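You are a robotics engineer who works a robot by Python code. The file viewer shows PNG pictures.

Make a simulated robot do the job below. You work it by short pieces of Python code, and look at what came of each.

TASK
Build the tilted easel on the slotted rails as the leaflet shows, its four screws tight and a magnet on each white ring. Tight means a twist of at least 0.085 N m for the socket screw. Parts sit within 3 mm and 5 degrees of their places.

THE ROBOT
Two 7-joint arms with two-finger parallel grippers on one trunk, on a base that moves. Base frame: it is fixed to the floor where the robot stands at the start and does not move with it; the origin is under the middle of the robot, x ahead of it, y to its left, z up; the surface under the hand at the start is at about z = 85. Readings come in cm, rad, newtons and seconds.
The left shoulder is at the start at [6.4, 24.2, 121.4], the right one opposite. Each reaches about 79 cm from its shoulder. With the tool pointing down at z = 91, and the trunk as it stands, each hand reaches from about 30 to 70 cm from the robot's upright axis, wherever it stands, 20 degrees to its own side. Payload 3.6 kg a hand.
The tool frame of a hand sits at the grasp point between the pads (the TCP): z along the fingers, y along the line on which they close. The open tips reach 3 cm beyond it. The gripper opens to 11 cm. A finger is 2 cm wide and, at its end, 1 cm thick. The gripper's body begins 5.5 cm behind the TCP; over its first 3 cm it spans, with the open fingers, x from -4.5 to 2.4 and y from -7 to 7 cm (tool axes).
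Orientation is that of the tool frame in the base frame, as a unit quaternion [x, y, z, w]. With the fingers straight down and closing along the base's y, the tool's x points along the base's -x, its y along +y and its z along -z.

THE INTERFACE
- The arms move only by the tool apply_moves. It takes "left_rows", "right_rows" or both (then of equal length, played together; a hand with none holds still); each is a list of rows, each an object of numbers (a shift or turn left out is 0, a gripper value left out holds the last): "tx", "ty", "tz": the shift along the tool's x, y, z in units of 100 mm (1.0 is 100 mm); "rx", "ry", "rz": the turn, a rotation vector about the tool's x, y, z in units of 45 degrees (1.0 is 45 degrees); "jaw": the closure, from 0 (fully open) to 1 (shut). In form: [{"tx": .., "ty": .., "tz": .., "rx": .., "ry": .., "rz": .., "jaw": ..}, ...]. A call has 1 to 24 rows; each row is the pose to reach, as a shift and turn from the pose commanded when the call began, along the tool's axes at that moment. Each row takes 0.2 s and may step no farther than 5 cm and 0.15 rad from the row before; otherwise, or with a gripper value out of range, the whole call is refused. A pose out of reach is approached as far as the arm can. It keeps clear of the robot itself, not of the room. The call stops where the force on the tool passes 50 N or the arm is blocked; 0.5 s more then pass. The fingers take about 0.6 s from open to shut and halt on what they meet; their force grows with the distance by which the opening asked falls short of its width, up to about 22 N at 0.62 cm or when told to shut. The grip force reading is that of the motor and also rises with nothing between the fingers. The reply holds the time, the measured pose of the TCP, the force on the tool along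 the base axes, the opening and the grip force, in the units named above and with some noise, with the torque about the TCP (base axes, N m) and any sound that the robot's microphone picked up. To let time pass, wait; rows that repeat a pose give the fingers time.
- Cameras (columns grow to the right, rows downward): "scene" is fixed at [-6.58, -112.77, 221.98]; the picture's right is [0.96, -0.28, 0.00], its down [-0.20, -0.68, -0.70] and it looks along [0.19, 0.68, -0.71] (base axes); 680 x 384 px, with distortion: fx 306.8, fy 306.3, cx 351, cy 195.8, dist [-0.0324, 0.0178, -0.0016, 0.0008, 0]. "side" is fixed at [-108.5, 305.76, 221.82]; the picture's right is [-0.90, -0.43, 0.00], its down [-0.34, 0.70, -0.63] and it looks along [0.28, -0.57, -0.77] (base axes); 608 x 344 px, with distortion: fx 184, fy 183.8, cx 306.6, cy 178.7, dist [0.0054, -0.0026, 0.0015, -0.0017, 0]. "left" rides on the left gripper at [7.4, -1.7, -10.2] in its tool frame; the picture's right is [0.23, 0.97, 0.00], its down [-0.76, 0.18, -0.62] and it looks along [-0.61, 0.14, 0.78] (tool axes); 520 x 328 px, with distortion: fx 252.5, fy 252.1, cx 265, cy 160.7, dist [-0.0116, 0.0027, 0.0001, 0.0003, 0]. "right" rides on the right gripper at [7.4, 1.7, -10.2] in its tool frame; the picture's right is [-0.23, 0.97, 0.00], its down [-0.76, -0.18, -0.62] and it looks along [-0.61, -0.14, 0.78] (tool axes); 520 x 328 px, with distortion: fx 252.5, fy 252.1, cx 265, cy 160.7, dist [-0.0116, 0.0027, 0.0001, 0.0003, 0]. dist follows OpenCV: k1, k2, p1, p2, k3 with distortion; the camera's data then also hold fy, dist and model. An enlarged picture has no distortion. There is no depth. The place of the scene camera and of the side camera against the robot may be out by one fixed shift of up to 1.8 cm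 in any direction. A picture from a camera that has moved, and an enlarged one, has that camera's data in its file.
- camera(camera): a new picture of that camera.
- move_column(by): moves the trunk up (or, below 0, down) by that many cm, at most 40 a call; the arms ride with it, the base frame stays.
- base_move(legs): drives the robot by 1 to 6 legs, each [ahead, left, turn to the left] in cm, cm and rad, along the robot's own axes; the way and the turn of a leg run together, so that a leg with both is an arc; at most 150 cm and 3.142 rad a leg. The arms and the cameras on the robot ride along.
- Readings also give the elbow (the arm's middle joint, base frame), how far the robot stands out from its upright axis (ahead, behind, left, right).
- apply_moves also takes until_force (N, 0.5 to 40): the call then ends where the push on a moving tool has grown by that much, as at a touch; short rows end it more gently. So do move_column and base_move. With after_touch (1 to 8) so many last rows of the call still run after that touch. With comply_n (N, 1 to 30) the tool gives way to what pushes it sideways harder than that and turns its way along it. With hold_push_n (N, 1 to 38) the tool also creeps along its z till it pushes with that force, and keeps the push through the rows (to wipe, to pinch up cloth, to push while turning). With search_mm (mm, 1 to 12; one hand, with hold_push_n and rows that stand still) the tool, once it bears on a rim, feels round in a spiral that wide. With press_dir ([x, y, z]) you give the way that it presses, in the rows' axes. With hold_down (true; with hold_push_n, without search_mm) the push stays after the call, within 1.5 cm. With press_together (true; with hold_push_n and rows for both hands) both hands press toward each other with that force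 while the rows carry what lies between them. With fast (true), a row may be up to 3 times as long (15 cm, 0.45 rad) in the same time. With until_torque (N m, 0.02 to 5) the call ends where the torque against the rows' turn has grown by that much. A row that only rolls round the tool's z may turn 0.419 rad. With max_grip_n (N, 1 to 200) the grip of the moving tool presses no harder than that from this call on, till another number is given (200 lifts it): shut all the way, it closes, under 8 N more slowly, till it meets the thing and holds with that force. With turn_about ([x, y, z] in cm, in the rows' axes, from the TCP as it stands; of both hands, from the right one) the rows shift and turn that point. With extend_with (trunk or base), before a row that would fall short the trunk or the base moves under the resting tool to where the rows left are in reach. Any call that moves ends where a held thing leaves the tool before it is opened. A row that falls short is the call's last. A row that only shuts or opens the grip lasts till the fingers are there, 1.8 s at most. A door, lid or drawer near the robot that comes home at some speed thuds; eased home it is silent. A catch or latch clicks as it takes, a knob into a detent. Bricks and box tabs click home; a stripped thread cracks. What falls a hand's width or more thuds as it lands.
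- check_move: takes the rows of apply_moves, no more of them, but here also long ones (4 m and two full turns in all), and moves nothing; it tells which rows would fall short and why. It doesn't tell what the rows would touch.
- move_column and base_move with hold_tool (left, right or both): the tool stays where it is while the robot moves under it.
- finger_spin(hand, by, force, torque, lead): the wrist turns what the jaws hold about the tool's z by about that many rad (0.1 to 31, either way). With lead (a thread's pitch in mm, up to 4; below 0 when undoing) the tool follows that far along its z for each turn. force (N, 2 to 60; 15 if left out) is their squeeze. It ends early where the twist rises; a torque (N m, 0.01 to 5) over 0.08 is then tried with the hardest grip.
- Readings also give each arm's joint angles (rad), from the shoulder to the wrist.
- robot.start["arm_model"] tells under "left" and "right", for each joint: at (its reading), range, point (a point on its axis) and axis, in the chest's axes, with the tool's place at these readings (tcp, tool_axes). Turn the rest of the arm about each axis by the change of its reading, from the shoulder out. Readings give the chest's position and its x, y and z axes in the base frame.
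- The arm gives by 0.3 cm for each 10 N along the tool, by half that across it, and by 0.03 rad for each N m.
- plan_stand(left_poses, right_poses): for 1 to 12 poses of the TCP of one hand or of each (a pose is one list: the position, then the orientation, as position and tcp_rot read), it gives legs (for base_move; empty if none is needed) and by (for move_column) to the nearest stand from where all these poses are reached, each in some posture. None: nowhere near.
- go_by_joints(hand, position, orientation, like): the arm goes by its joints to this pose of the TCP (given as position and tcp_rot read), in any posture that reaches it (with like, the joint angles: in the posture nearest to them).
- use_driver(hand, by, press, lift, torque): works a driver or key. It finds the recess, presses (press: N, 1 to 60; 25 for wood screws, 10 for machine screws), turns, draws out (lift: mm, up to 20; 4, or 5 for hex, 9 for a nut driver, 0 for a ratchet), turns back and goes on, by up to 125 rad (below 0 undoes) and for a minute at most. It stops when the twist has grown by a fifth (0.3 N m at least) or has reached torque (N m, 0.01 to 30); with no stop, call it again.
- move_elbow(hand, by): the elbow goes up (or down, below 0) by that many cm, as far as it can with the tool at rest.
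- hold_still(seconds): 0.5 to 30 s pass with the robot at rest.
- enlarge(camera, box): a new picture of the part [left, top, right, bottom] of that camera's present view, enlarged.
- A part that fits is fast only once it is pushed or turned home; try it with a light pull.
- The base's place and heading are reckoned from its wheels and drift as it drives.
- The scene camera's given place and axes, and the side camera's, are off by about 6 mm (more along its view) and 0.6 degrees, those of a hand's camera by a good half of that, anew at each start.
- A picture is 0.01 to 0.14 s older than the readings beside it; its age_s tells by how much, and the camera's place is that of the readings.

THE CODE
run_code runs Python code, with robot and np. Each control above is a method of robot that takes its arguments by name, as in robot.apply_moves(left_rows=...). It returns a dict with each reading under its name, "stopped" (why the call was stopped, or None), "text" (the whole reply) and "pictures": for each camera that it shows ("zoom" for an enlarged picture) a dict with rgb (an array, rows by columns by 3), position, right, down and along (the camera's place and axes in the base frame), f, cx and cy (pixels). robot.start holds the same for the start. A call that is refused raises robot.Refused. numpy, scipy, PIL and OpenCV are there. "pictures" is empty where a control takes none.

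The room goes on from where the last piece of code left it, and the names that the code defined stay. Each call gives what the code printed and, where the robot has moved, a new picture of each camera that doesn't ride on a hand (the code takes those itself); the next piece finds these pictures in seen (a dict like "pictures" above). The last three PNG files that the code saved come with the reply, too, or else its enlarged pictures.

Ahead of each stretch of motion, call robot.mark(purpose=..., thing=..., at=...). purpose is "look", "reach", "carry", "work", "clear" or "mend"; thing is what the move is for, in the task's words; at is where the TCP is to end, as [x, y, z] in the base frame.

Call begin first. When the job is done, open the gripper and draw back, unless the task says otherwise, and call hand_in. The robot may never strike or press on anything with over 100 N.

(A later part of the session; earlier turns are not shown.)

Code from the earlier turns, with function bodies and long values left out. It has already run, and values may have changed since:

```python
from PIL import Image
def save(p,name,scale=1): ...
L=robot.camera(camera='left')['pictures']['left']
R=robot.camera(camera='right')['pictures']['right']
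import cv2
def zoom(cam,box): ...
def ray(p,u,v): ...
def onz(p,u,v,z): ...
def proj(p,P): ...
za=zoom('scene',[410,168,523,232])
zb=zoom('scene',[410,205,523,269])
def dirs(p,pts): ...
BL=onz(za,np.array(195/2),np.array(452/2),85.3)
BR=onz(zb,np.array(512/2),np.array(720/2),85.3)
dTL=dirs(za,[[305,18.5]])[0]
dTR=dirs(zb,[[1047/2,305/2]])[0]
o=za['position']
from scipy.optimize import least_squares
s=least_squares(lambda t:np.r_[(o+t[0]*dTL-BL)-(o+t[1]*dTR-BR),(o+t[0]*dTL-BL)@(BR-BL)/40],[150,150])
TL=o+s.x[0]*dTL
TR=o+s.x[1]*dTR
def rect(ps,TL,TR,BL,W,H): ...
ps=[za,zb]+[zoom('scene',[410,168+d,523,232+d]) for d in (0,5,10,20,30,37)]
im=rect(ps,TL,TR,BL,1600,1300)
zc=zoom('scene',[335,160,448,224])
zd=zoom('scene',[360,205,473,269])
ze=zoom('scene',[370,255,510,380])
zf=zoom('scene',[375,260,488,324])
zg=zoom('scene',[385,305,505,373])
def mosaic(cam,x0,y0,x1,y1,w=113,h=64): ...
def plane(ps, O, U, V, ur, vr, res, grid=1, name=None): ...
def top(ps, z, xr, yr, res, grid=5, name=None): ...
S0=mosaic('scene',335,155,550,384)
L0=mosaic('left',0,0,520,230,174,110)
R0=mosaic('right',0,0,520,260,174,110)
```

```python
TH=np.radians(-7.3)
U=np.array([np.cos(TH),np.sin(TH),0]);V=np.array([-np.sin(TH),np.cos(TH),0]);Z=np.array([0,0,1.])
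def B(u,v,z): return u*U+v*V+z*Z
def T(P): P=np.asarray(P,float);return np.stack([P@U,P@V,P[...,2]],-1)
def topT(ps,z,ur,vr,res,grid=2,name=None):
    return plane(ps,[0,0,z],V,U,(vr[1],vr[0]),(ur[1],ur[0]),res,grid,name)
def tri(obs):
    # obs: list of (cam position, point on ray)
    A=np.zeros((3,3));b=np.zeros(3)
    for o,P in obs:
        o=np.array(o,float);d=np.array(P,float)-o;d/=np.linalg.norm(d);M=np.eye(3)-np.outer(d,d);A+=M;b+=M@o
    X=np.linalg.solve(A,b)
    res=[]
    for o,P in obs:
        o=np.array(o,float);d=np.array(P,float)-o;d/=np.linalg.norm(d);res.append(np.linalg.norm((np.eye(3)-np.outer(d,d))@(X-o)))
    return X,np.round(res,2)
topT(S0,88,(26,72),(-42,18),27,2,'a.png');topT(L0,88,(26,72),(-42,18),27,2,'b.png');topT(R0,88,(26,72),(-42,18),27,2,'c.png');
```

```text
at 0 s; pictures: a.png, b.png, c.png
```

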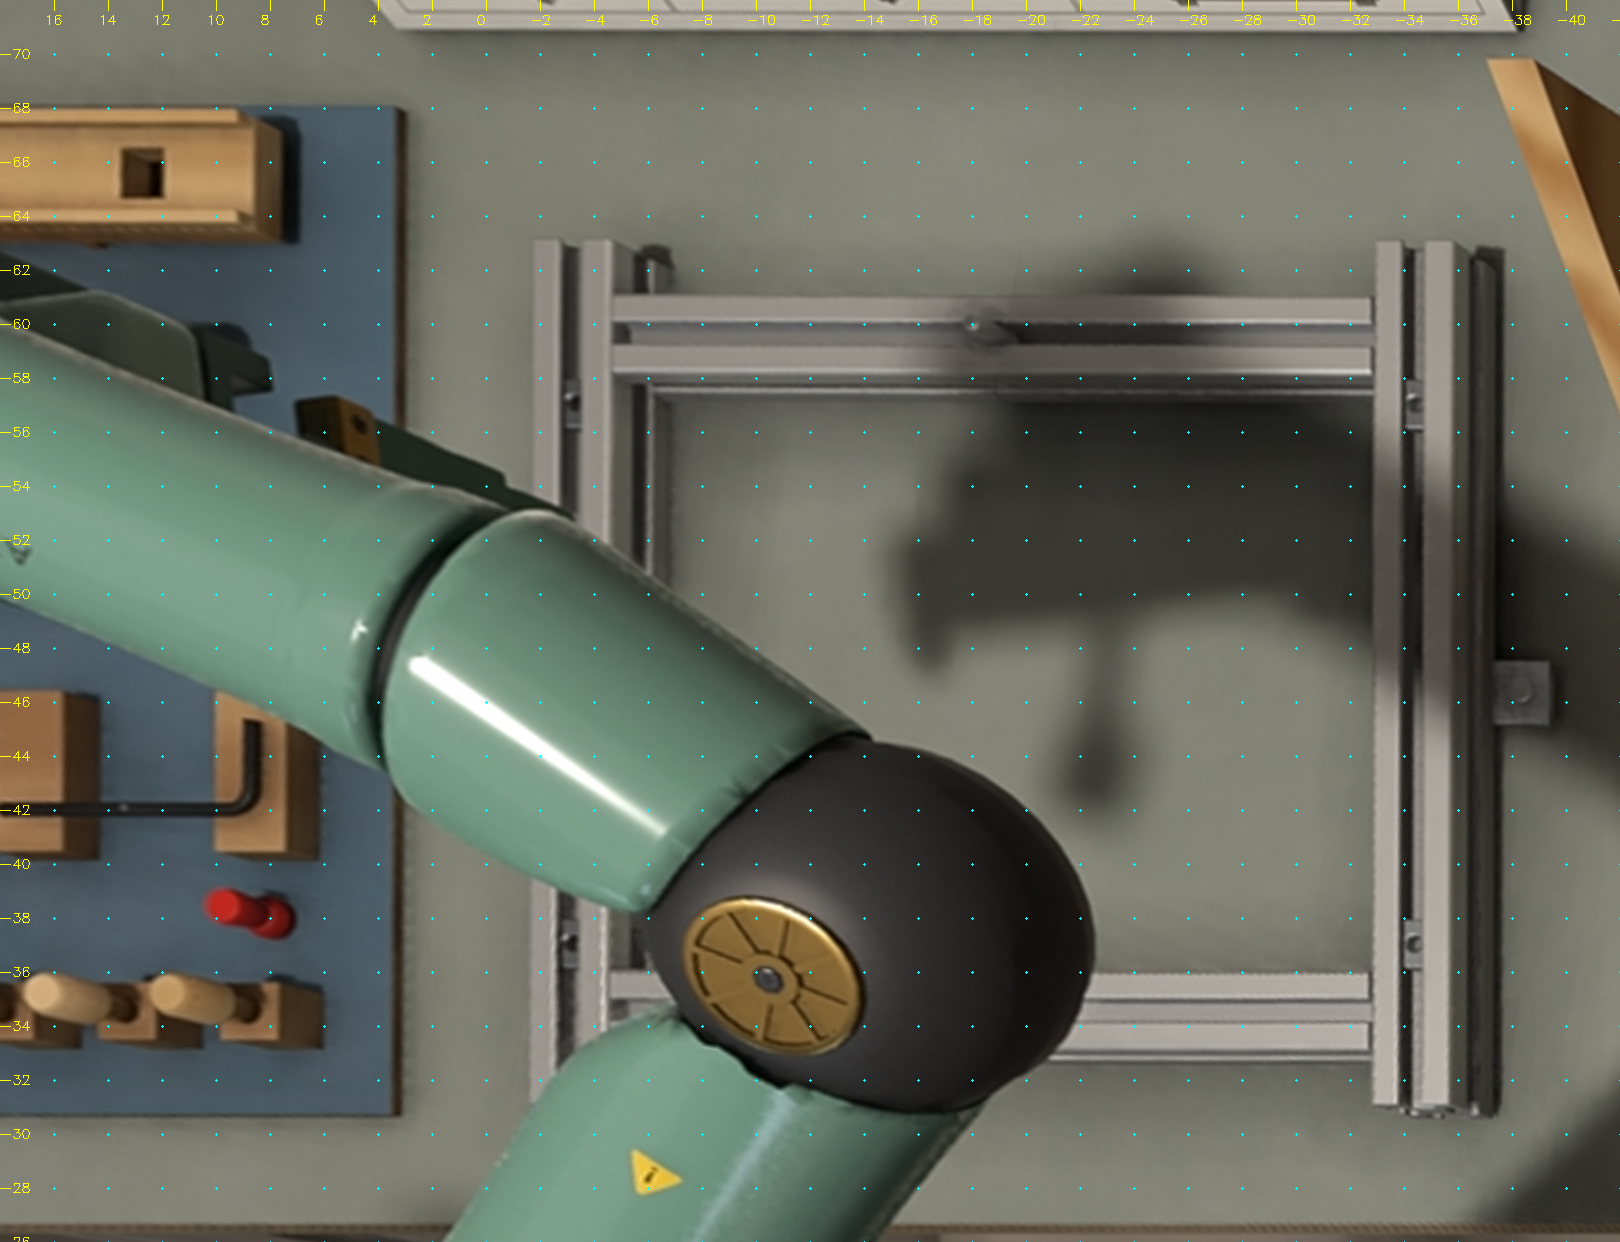

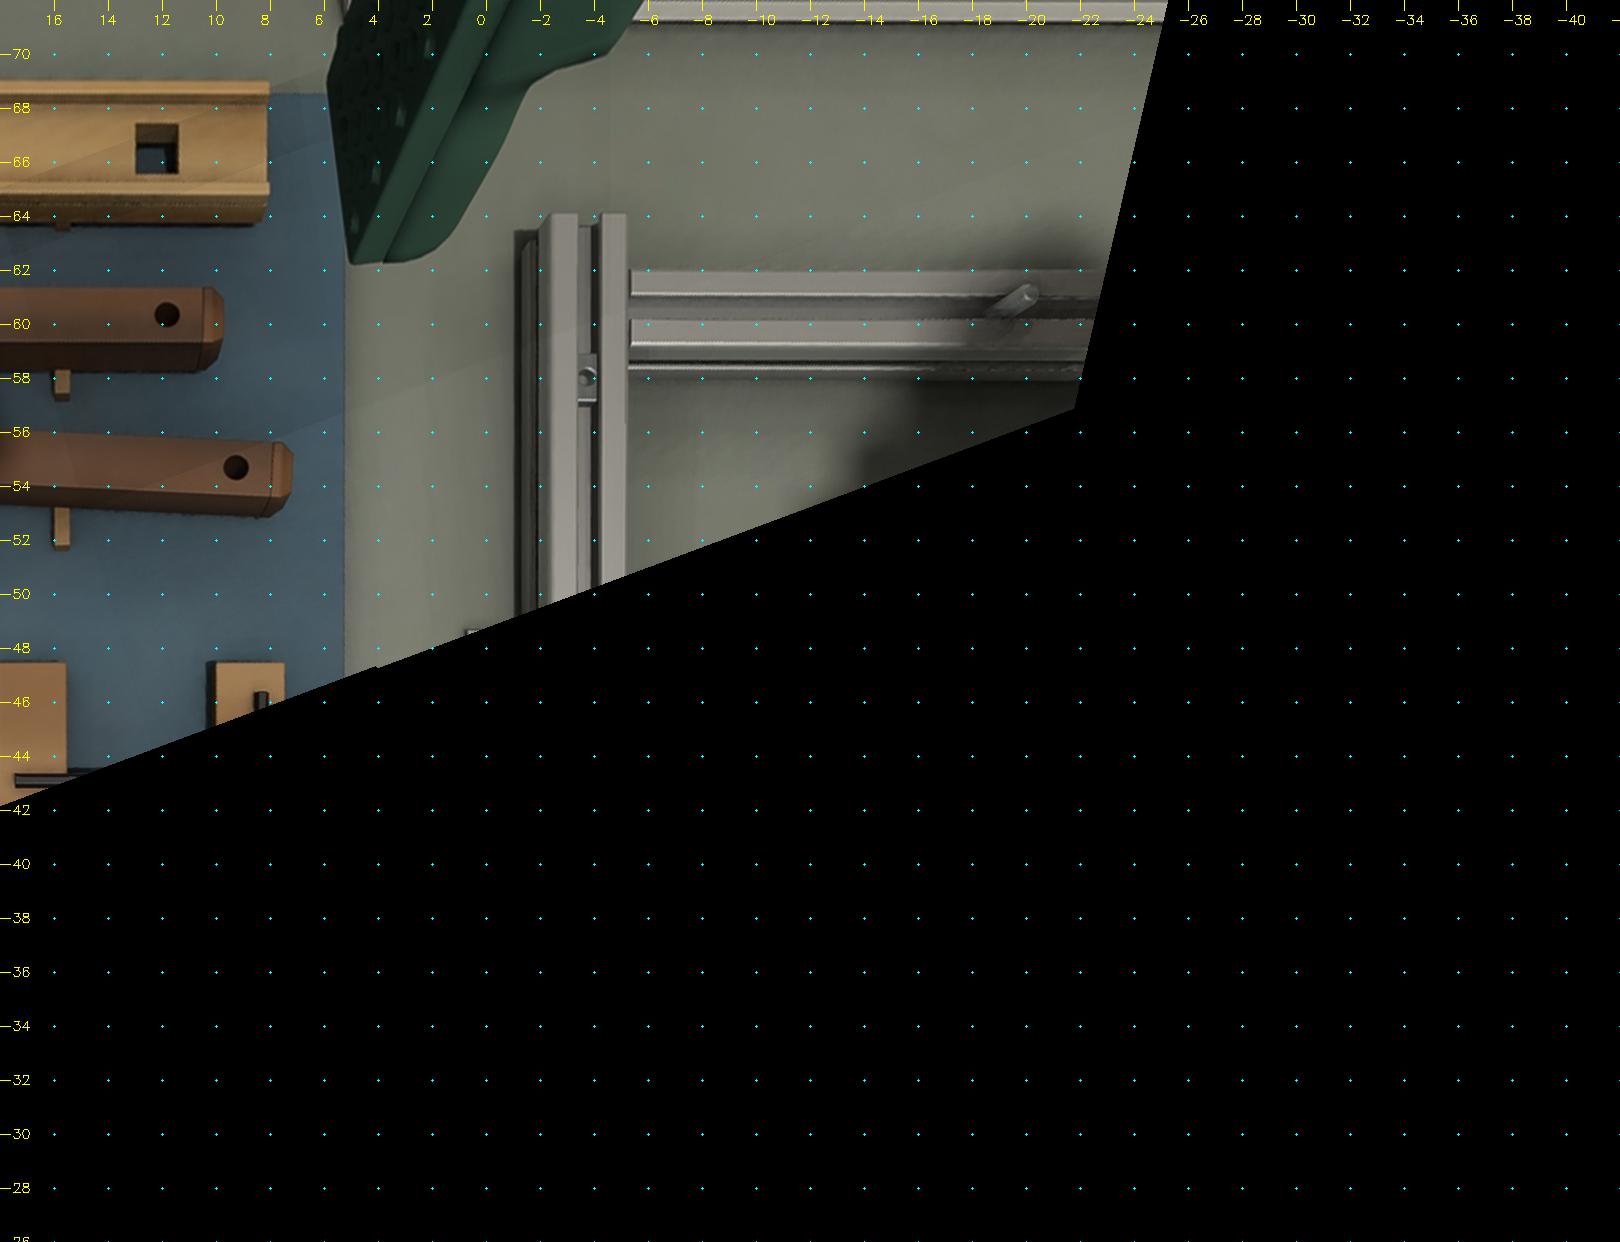

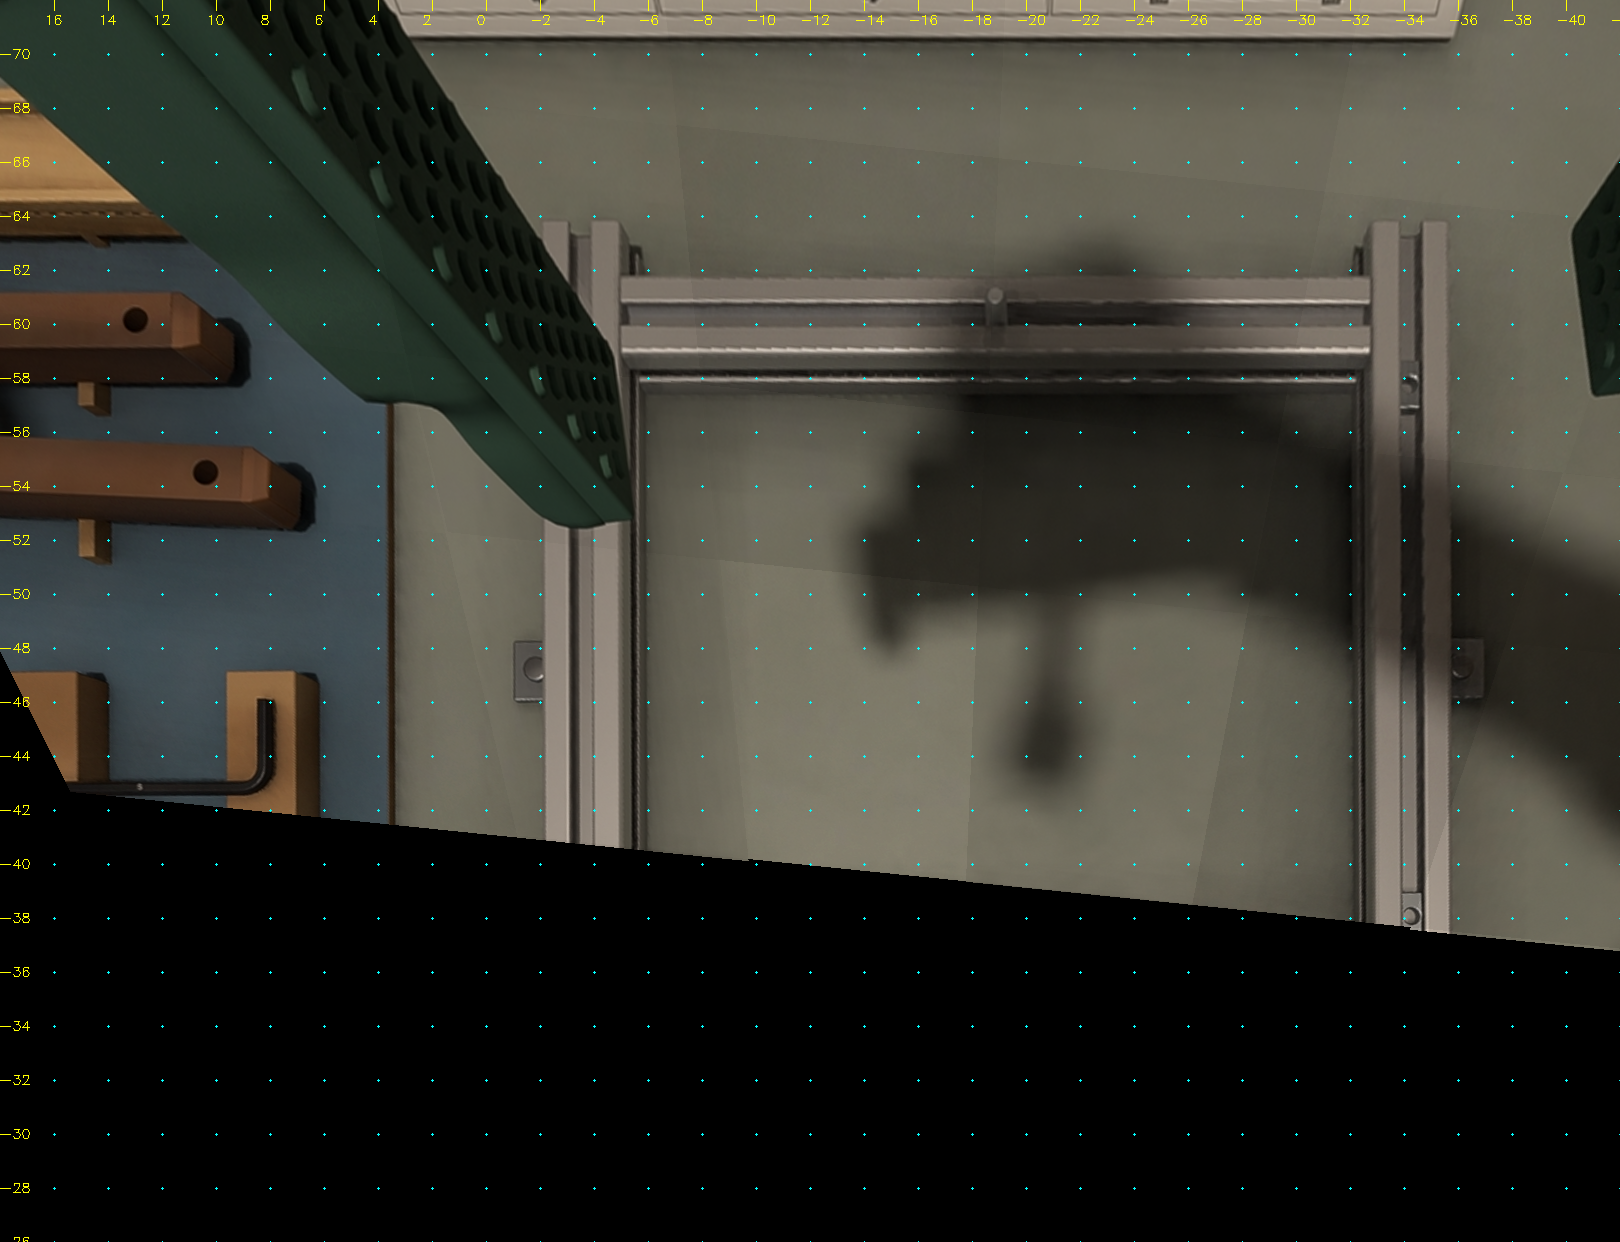

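```python
def sideT(ps,v,ur,zr,res,grid=2,name=None):
    return plane(ps,V*v,U,Z,ur,(zr[1],zr[0]),res,grid,name)
def frontT(ps,u,vr,zr,res,grid=2,name=None):
    return plane(ps,U*u,V,Z,(vr[1],vr[0]),(zr[1],zr[0]),res,grid,name)
topT(S0,85.4,(26,90),(-82,-36),22,2,'a.png')
sideT(S0,-74.8,(28,74),(82,130),28,2,'b.png')
sideT(R0,-47.0,(28,74),(82,120),32,2,'c.png');
print(T(S0[0]['position']),T(R0[0]['position']),T(L0[0]['position']))
```

```text
[   7.80241048 -112.69202142  221.98      ] [ 34.70156189 -20.77908569 130.68      ] [ 37.95504623  15.76049066 134.63      ]
at 0 s; pictures: a.png, b.png, c.png
```

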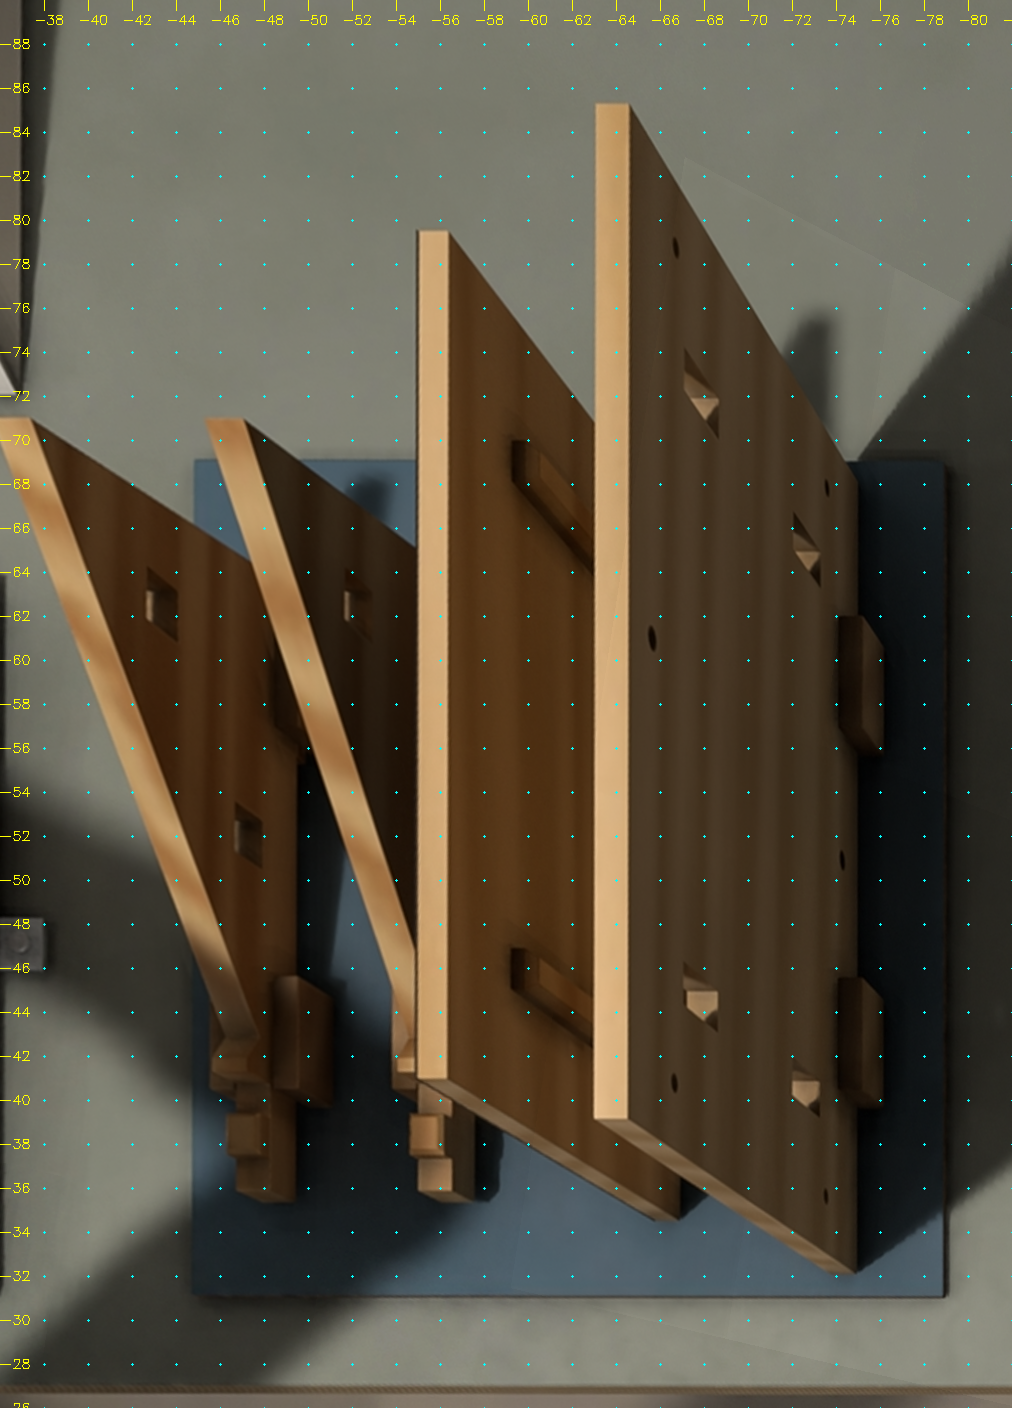

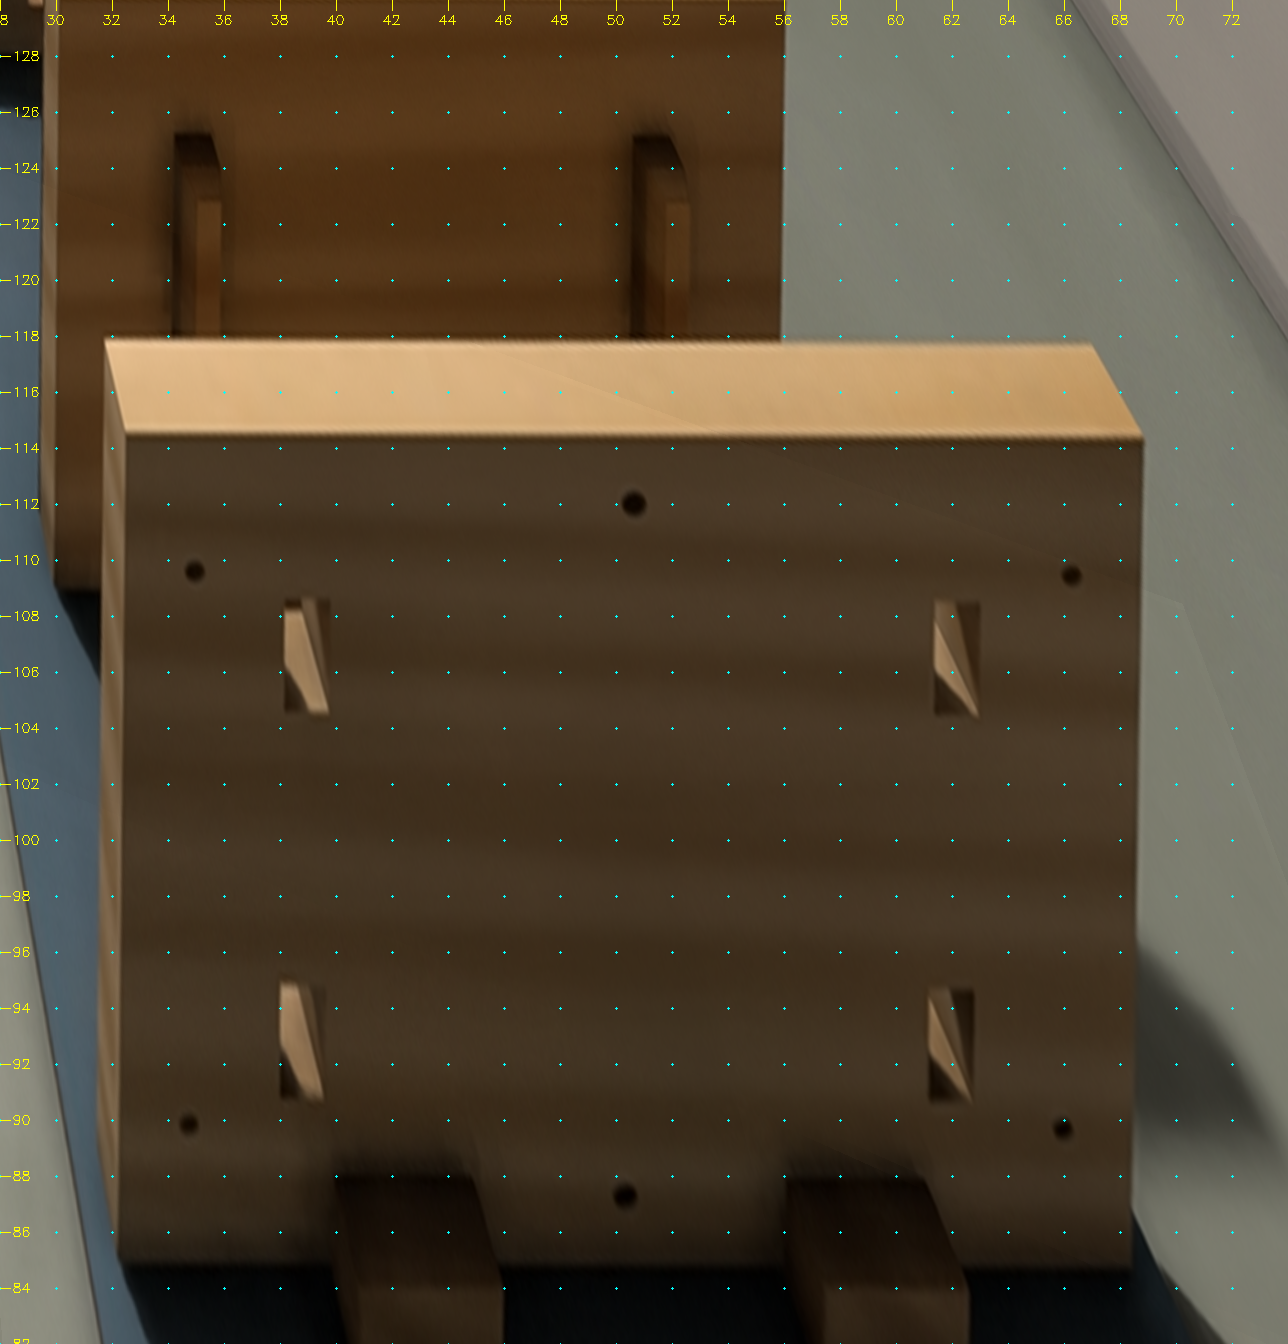

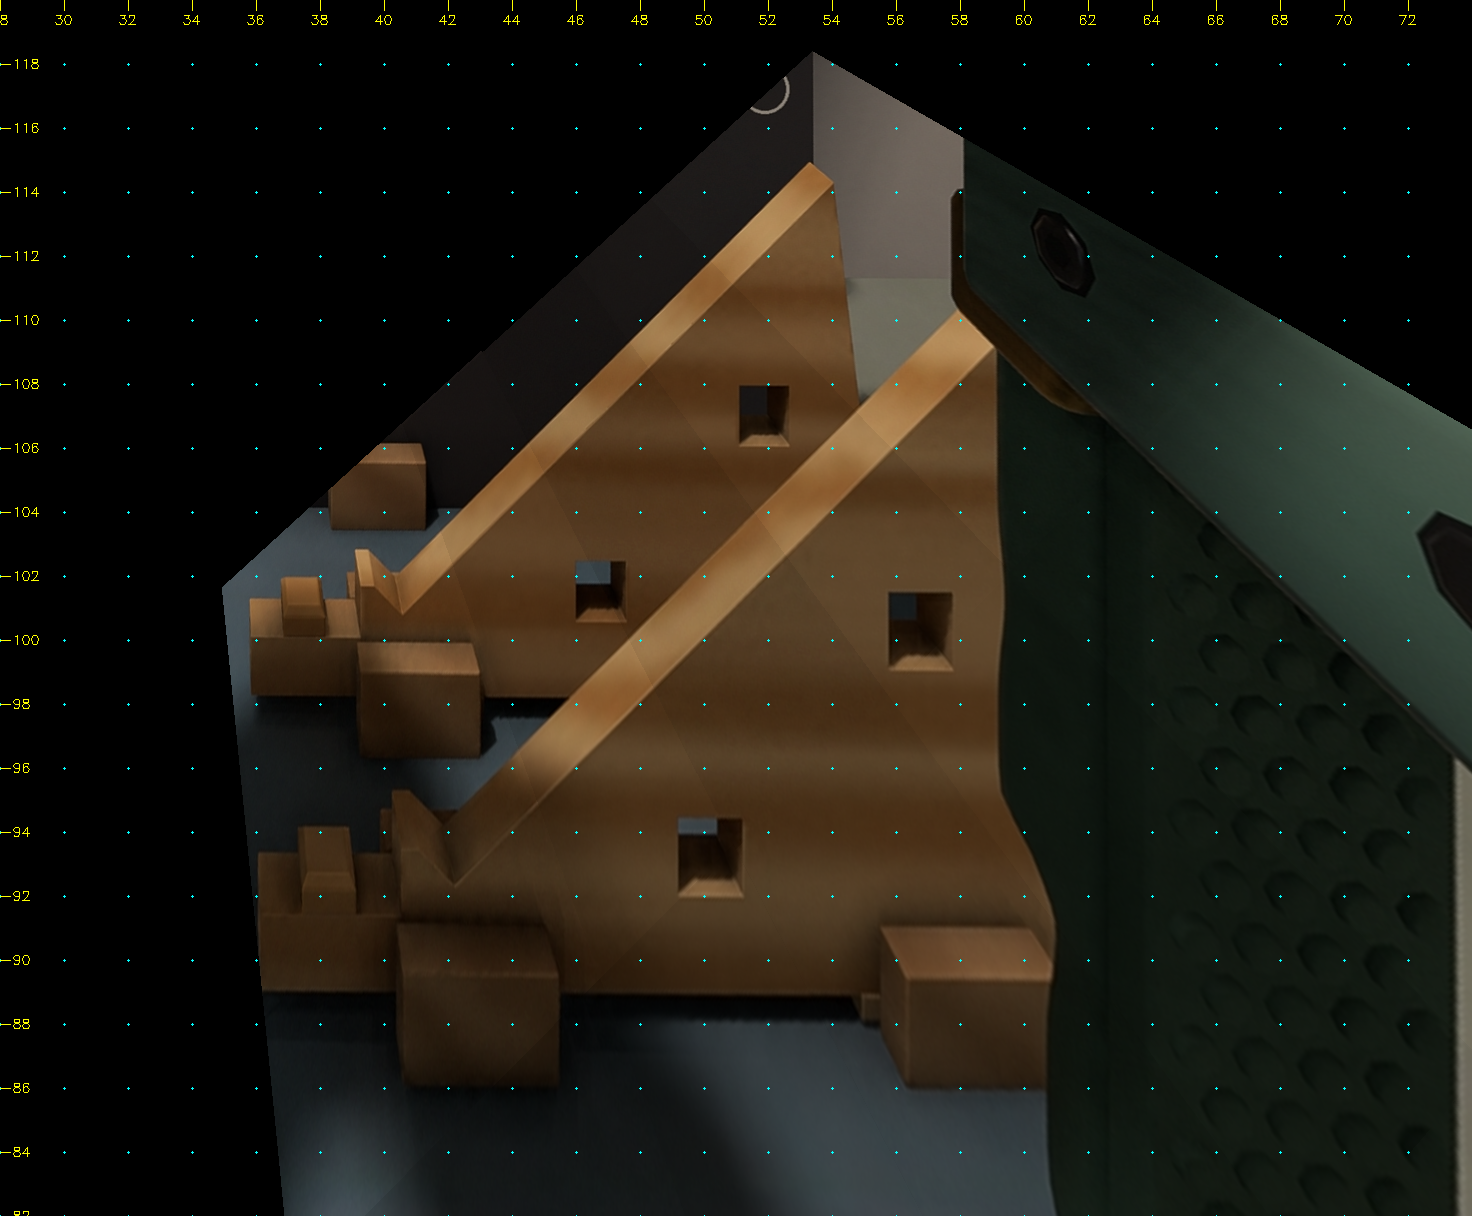

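```python
def zoomat(cam,p,P,w=87,h=55):
    q=proj(p,P);W,H=p['rgb'].shape[1],p['rgb'].shape[0]
    x=int(np.clip(q[0]-w/2,0,W-w));y=int(np.clip(q[1]-h/2,0,H-h))
    return zoom(cam,[x,y,x+w,y+h])
def tile(ims,name,cols=2,scale=1):
    ims=[i['rgb'] if isinstance(i,dict) else i for i in ims]
    h=max(i.shape[0] for i in ims);w=max(i.shape[1] for i in ims)
    rows=(len(ims)+cols-1)//cols
    out=np.zeros((rows*h,cols*w,3),np.uint8)
    for k,i in enumerate(ims): out[(k//cols)*h:(k//cols)*h+i.shape[0],(k%cols)*w:(k%cols)*w+i.shape[1]]=i
    im=Image.fromarray(out)
    if scale!=1: im=im.resize((int(im.width*scale),int(im.height*scale)),Image.LANCZOS)
    im.save(name)
pl=zoomat('left',L,B(60.3,-18.9,89));pr=zoomat('right',R,B(60.3,-18.9,89))
a=frontT([pl],60.3,(-21,-17),(86.5,91),120,0.5);b=frontT([pr],60.3,(-21,-17),(86.5,91),120,0.5);c=frontT(S0,59.6,(-21,-17),(86.5,91),120,0.5)
tile([a,b,c],'a.png',3)
frontT(S0,34.5,(4,46),(84,96),40,1,'b.png')
top(S0+[seen['scene']] if 'seen' in globals() and seen else S0+[robot.start['pictures']['scene']],78,(-110,100),(-110,110),5,10,'c.png');
```

```text
at 0 s; pictures: a.png, b.png, c.png
```

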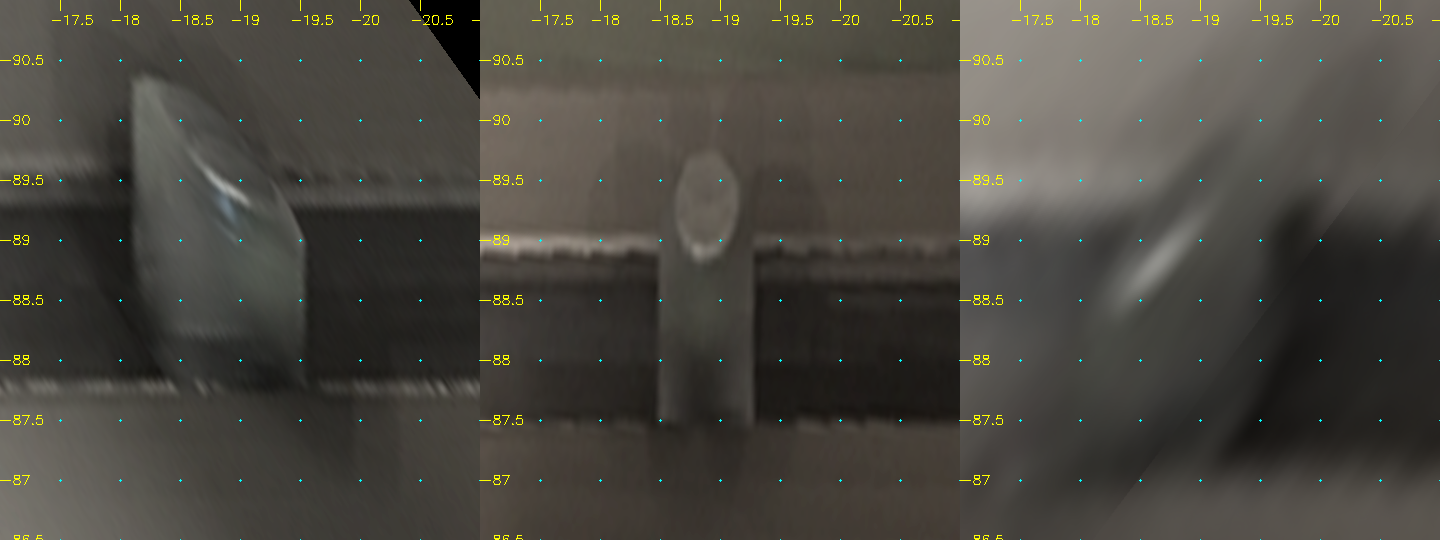

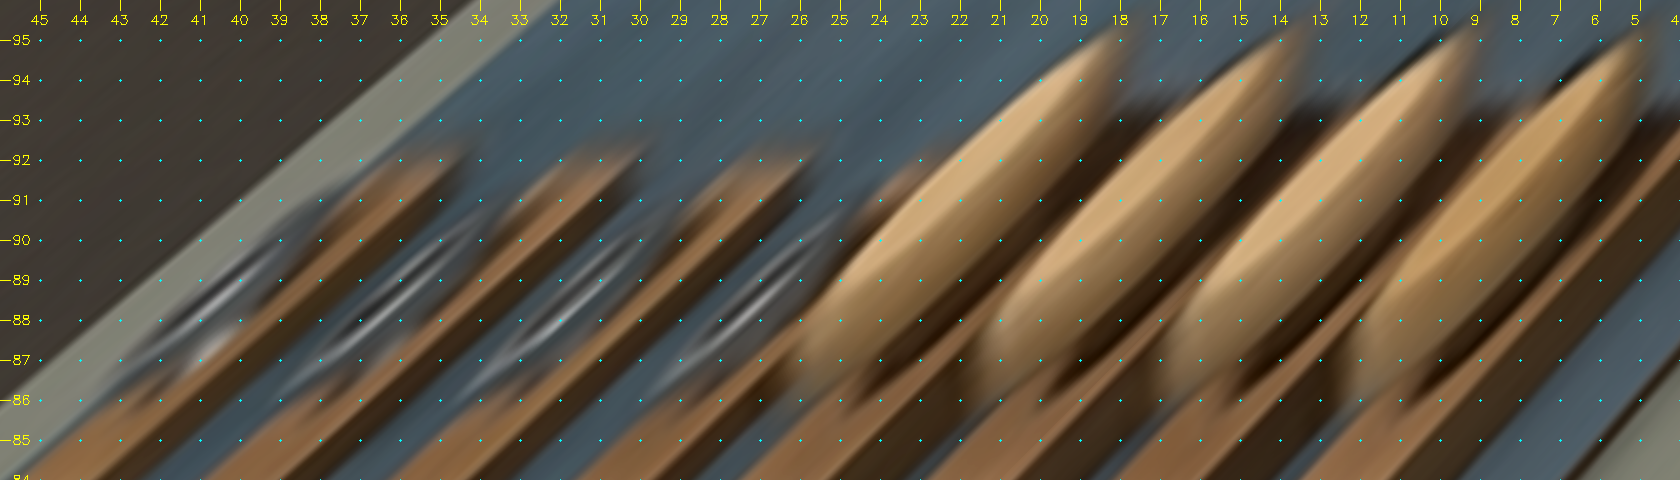

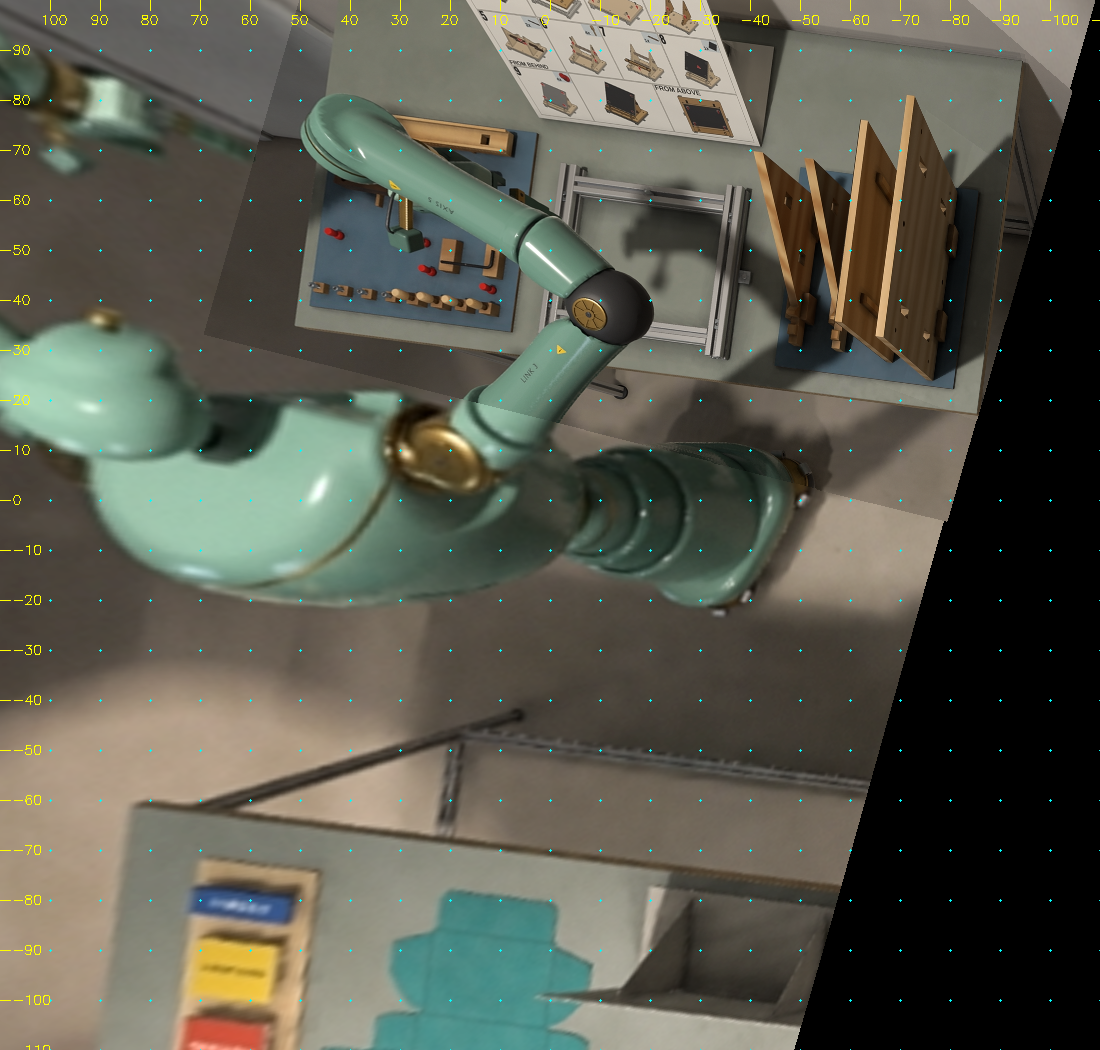

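```python
from scipy.spatial.transform import Rotation as Rot, Slerp
r=robot.camera(camera='right');print(r['text']);print(r.keys())
zs=zoom('side',[270,20,372,135]);save(zs,'a.png',2)
zt=zoom('scene',[250,110,450,330]);save(zt,'b.png',2)
def Rm(x,z):
    z=np.array(z,float);z/=np.linalg.norm(z);x=np.array(x,float);x-=z*(x@z);x/=np.linalg.norm(x);return np.stack([x,np.cross(z,x),z],1)
RD=Rm(-U,-Z)
def pose7(P,R): return list(map(float,P))+list(map(float,Rot.from_matrix(R).as_quat()))
print(robot.plan_stand(right_poses=[pose7(B(50.4,-74.2,112.5),RD),pose7(B(50.4,-74.2,140),RD)])['text'])
print(robot.plan_stand(right_poses=[pose7(B(35,-19,93),Rm(V,U)),pose7(B(29,-19,88.6),Rm(V,U))])['text'])
print(robot.plan_stand(right_poses=[pose7(B(35,-19,93),Rm(-V,U)),pose7(B(29,-19,88.6),Rm(-V,U))])['text'])
print(robot.plan_stand(left_poses=[pose7(B(57.8,-34.4,92),RD),pose7(B(35,41,91),RD),pose7(B(37.8,-34.4,92),RD),pose7(B(66,24,90),RD)],right_poses=[pose7(B(53,-7.4,103),RD),pose7(B(50,-66,110),RD)])['text'])
```

```text
taken
dict_keys(['stopped', 'text', 'taken', 'pictures'])
legs: [[15.0, -22.5, 0.0]]
by: 10.0
legs: []
by: 0.0
legs: []
by: 0.0
legs: [[15.0, -15.0, 0.0], [0.0, 0.0, -0.524]]
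by: 0.0
at 0 s; pictures: scene, side, a.png, b.png
```

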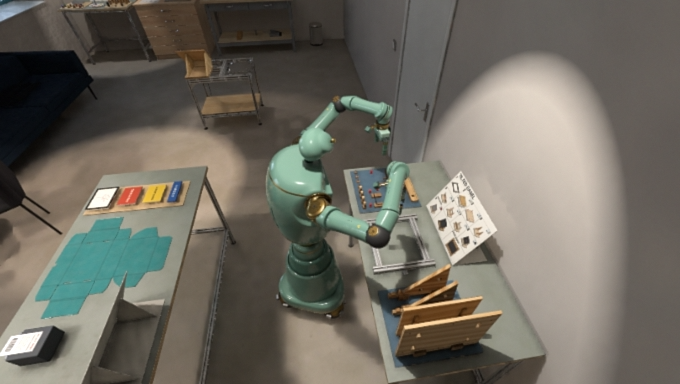

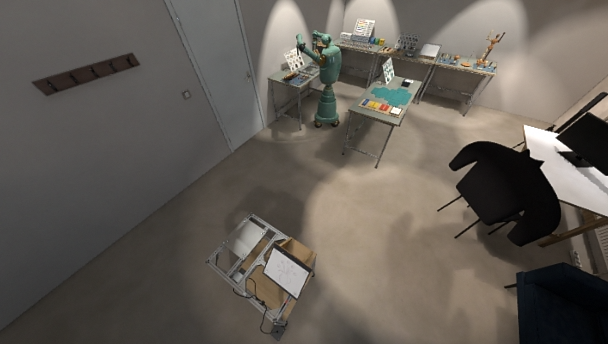

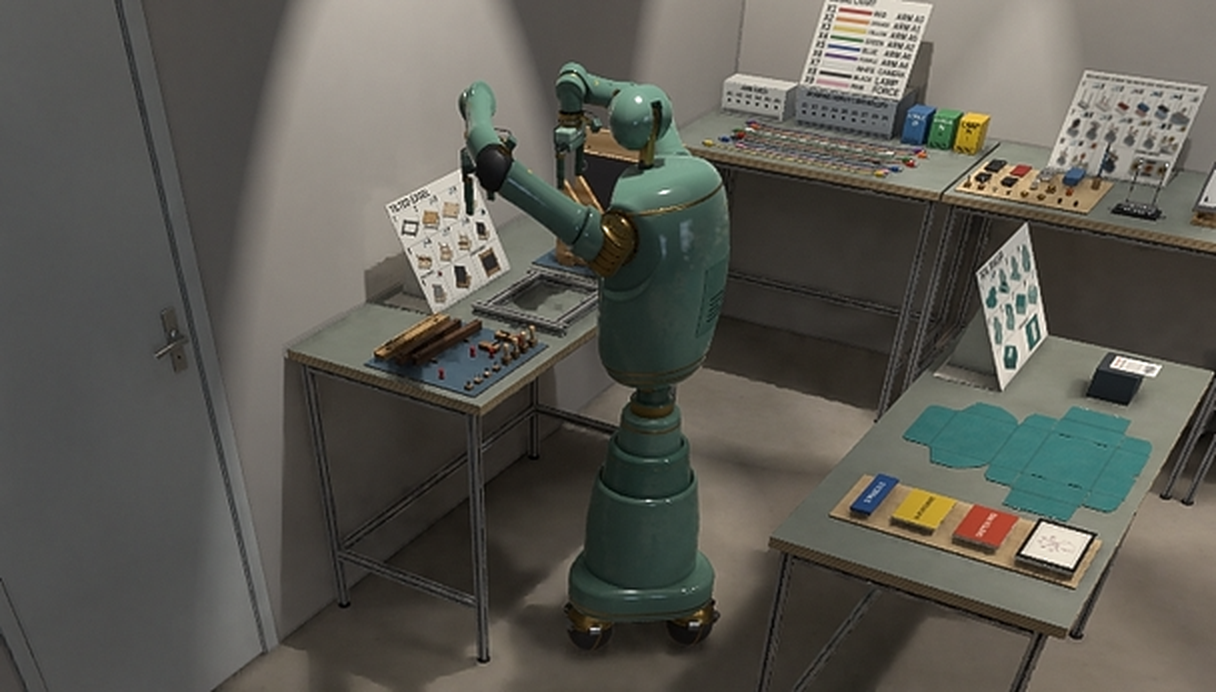

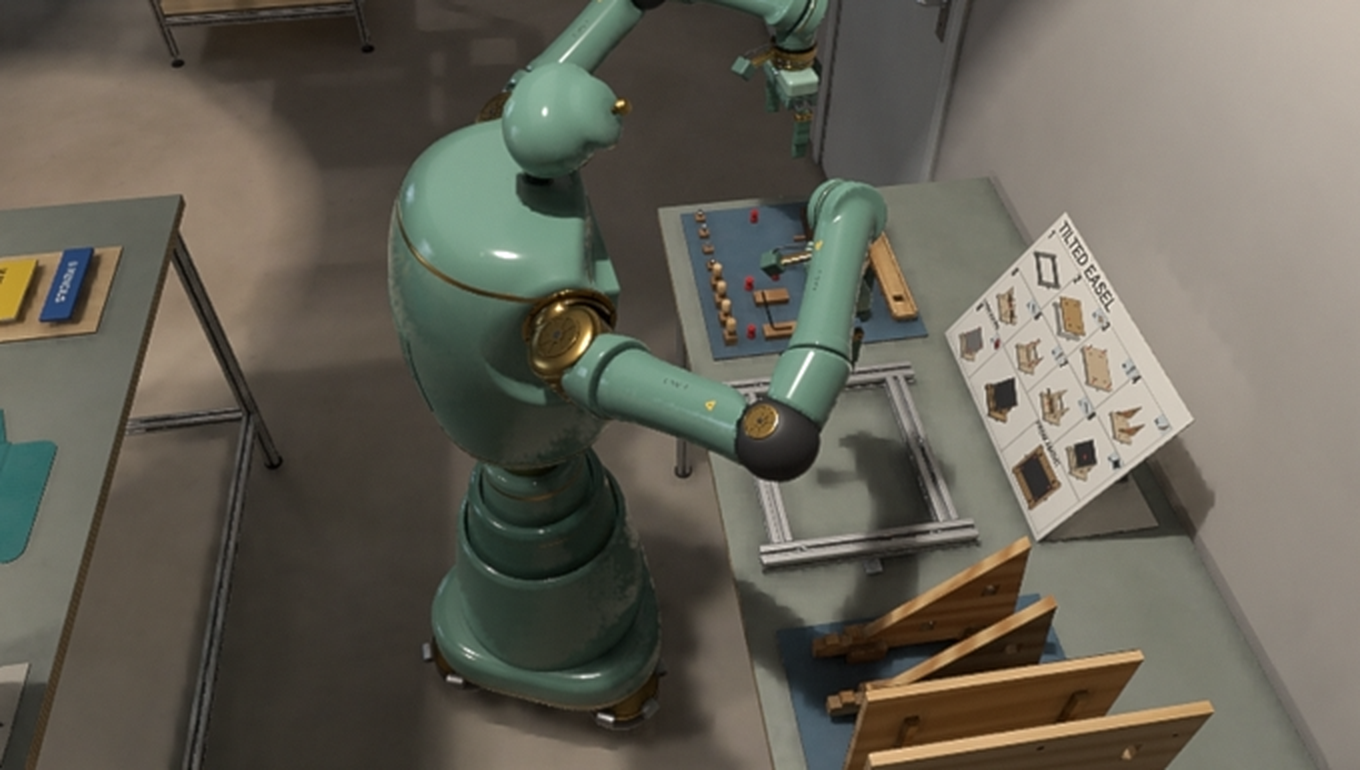

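```python
ST=dict(robot.start)
def upd(r):
    for k,v in r.items():
        if k not in('pictures',): ST[k]=v
    return r
def raw_pose(h): return np.array(ST[h+'_position'],float),Rot.from_quat(ST[h+'_tcp_rot']).as_matrix()
ims=[]
for h,ps in(('left',L0),('right',R0)):
    P,Rr=raw_pose(h)
    ims.append(plane(ps,P+Rr[:,0]*1.0,Rr[:,1],Rr[:,2],(-10,10),(4,-6),70,1))
    print(h,Rr.T@(ps[0]['position']-P),Rr.T@ps[0]['right'],Rr.T@ps[0]['down'],Rr.T@ps[0]['along'])
tile(ims,'a.png',1)
AM=robot.start['arm_model']
def fk(h,q):
    m=AM[h];Rr=np.eye(3);t=np.zeros(3);pts=[]
    for i in range(7):
        a=np.array(m['axis'][i]);a=a/np.linalg.norm(a);p=np.array(m['point'][i])
        pts.append(Rr@p+t)
        Ri=Rot.from_rotvec(a*(q[i]-m['at'][i])).as_matrix()
        t=t+Rr@(p-Ri@p);Rr=Rr@Ri
    return Rr@np.array(m['tcp'])+t,Rr@np.array(m['tool_axes']).T,np.array(pts)
C=np.array(ST['chest position']);CA=np.array(ST['chest axes']).T
for h in('left','right'):
    p,Rr,pts=fk(h,ST[h+'_joint angles']);print(C+CA@p,(C+pts@CA.T).round(1))
```

```text
left [  7.46368547  -1.84547263 -10.19631453] [ 0.22585215  0.9741491  -0.00324785] [-0.76315243  0.1748301  -0.62215243] [-0.60558556  0.14295503  0.78281444]
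right [  7.47   1.75 -10.22] [-2.273e-01  9.738e-01 -2.000e-04] [-0.7626 -0.1781 -0.6219] [-0.6057 -0.1412  0.7831]
[ 47.02605304  12.53650238 124.49361867] [[  6.5  17.3 121.5]
 [  6.5  24.1 121.5]
 [ 13.3  28.3 126.2]
 [ 30.6  35.7 137.7]
 [ 37.3  29.3 140.6]
 [ 47.   12.6 143.5]
 [ 47.   12.6 138. ]]
[ 39.24775165 -26.86513622 120.65542595] [[  6.5 -17.5 121.5]
 [  6.5 -24.3 121.5]
 [ 10.9 -32.2 123.8]
 [ 23.3 -49.1 130.3]
 [ 29.9 -43.1 134.1]
 [ 39.3 -26.9 139.7]
 [ 39.2 -26.9 134.2]]
at 0 s; pictures: a.png
```

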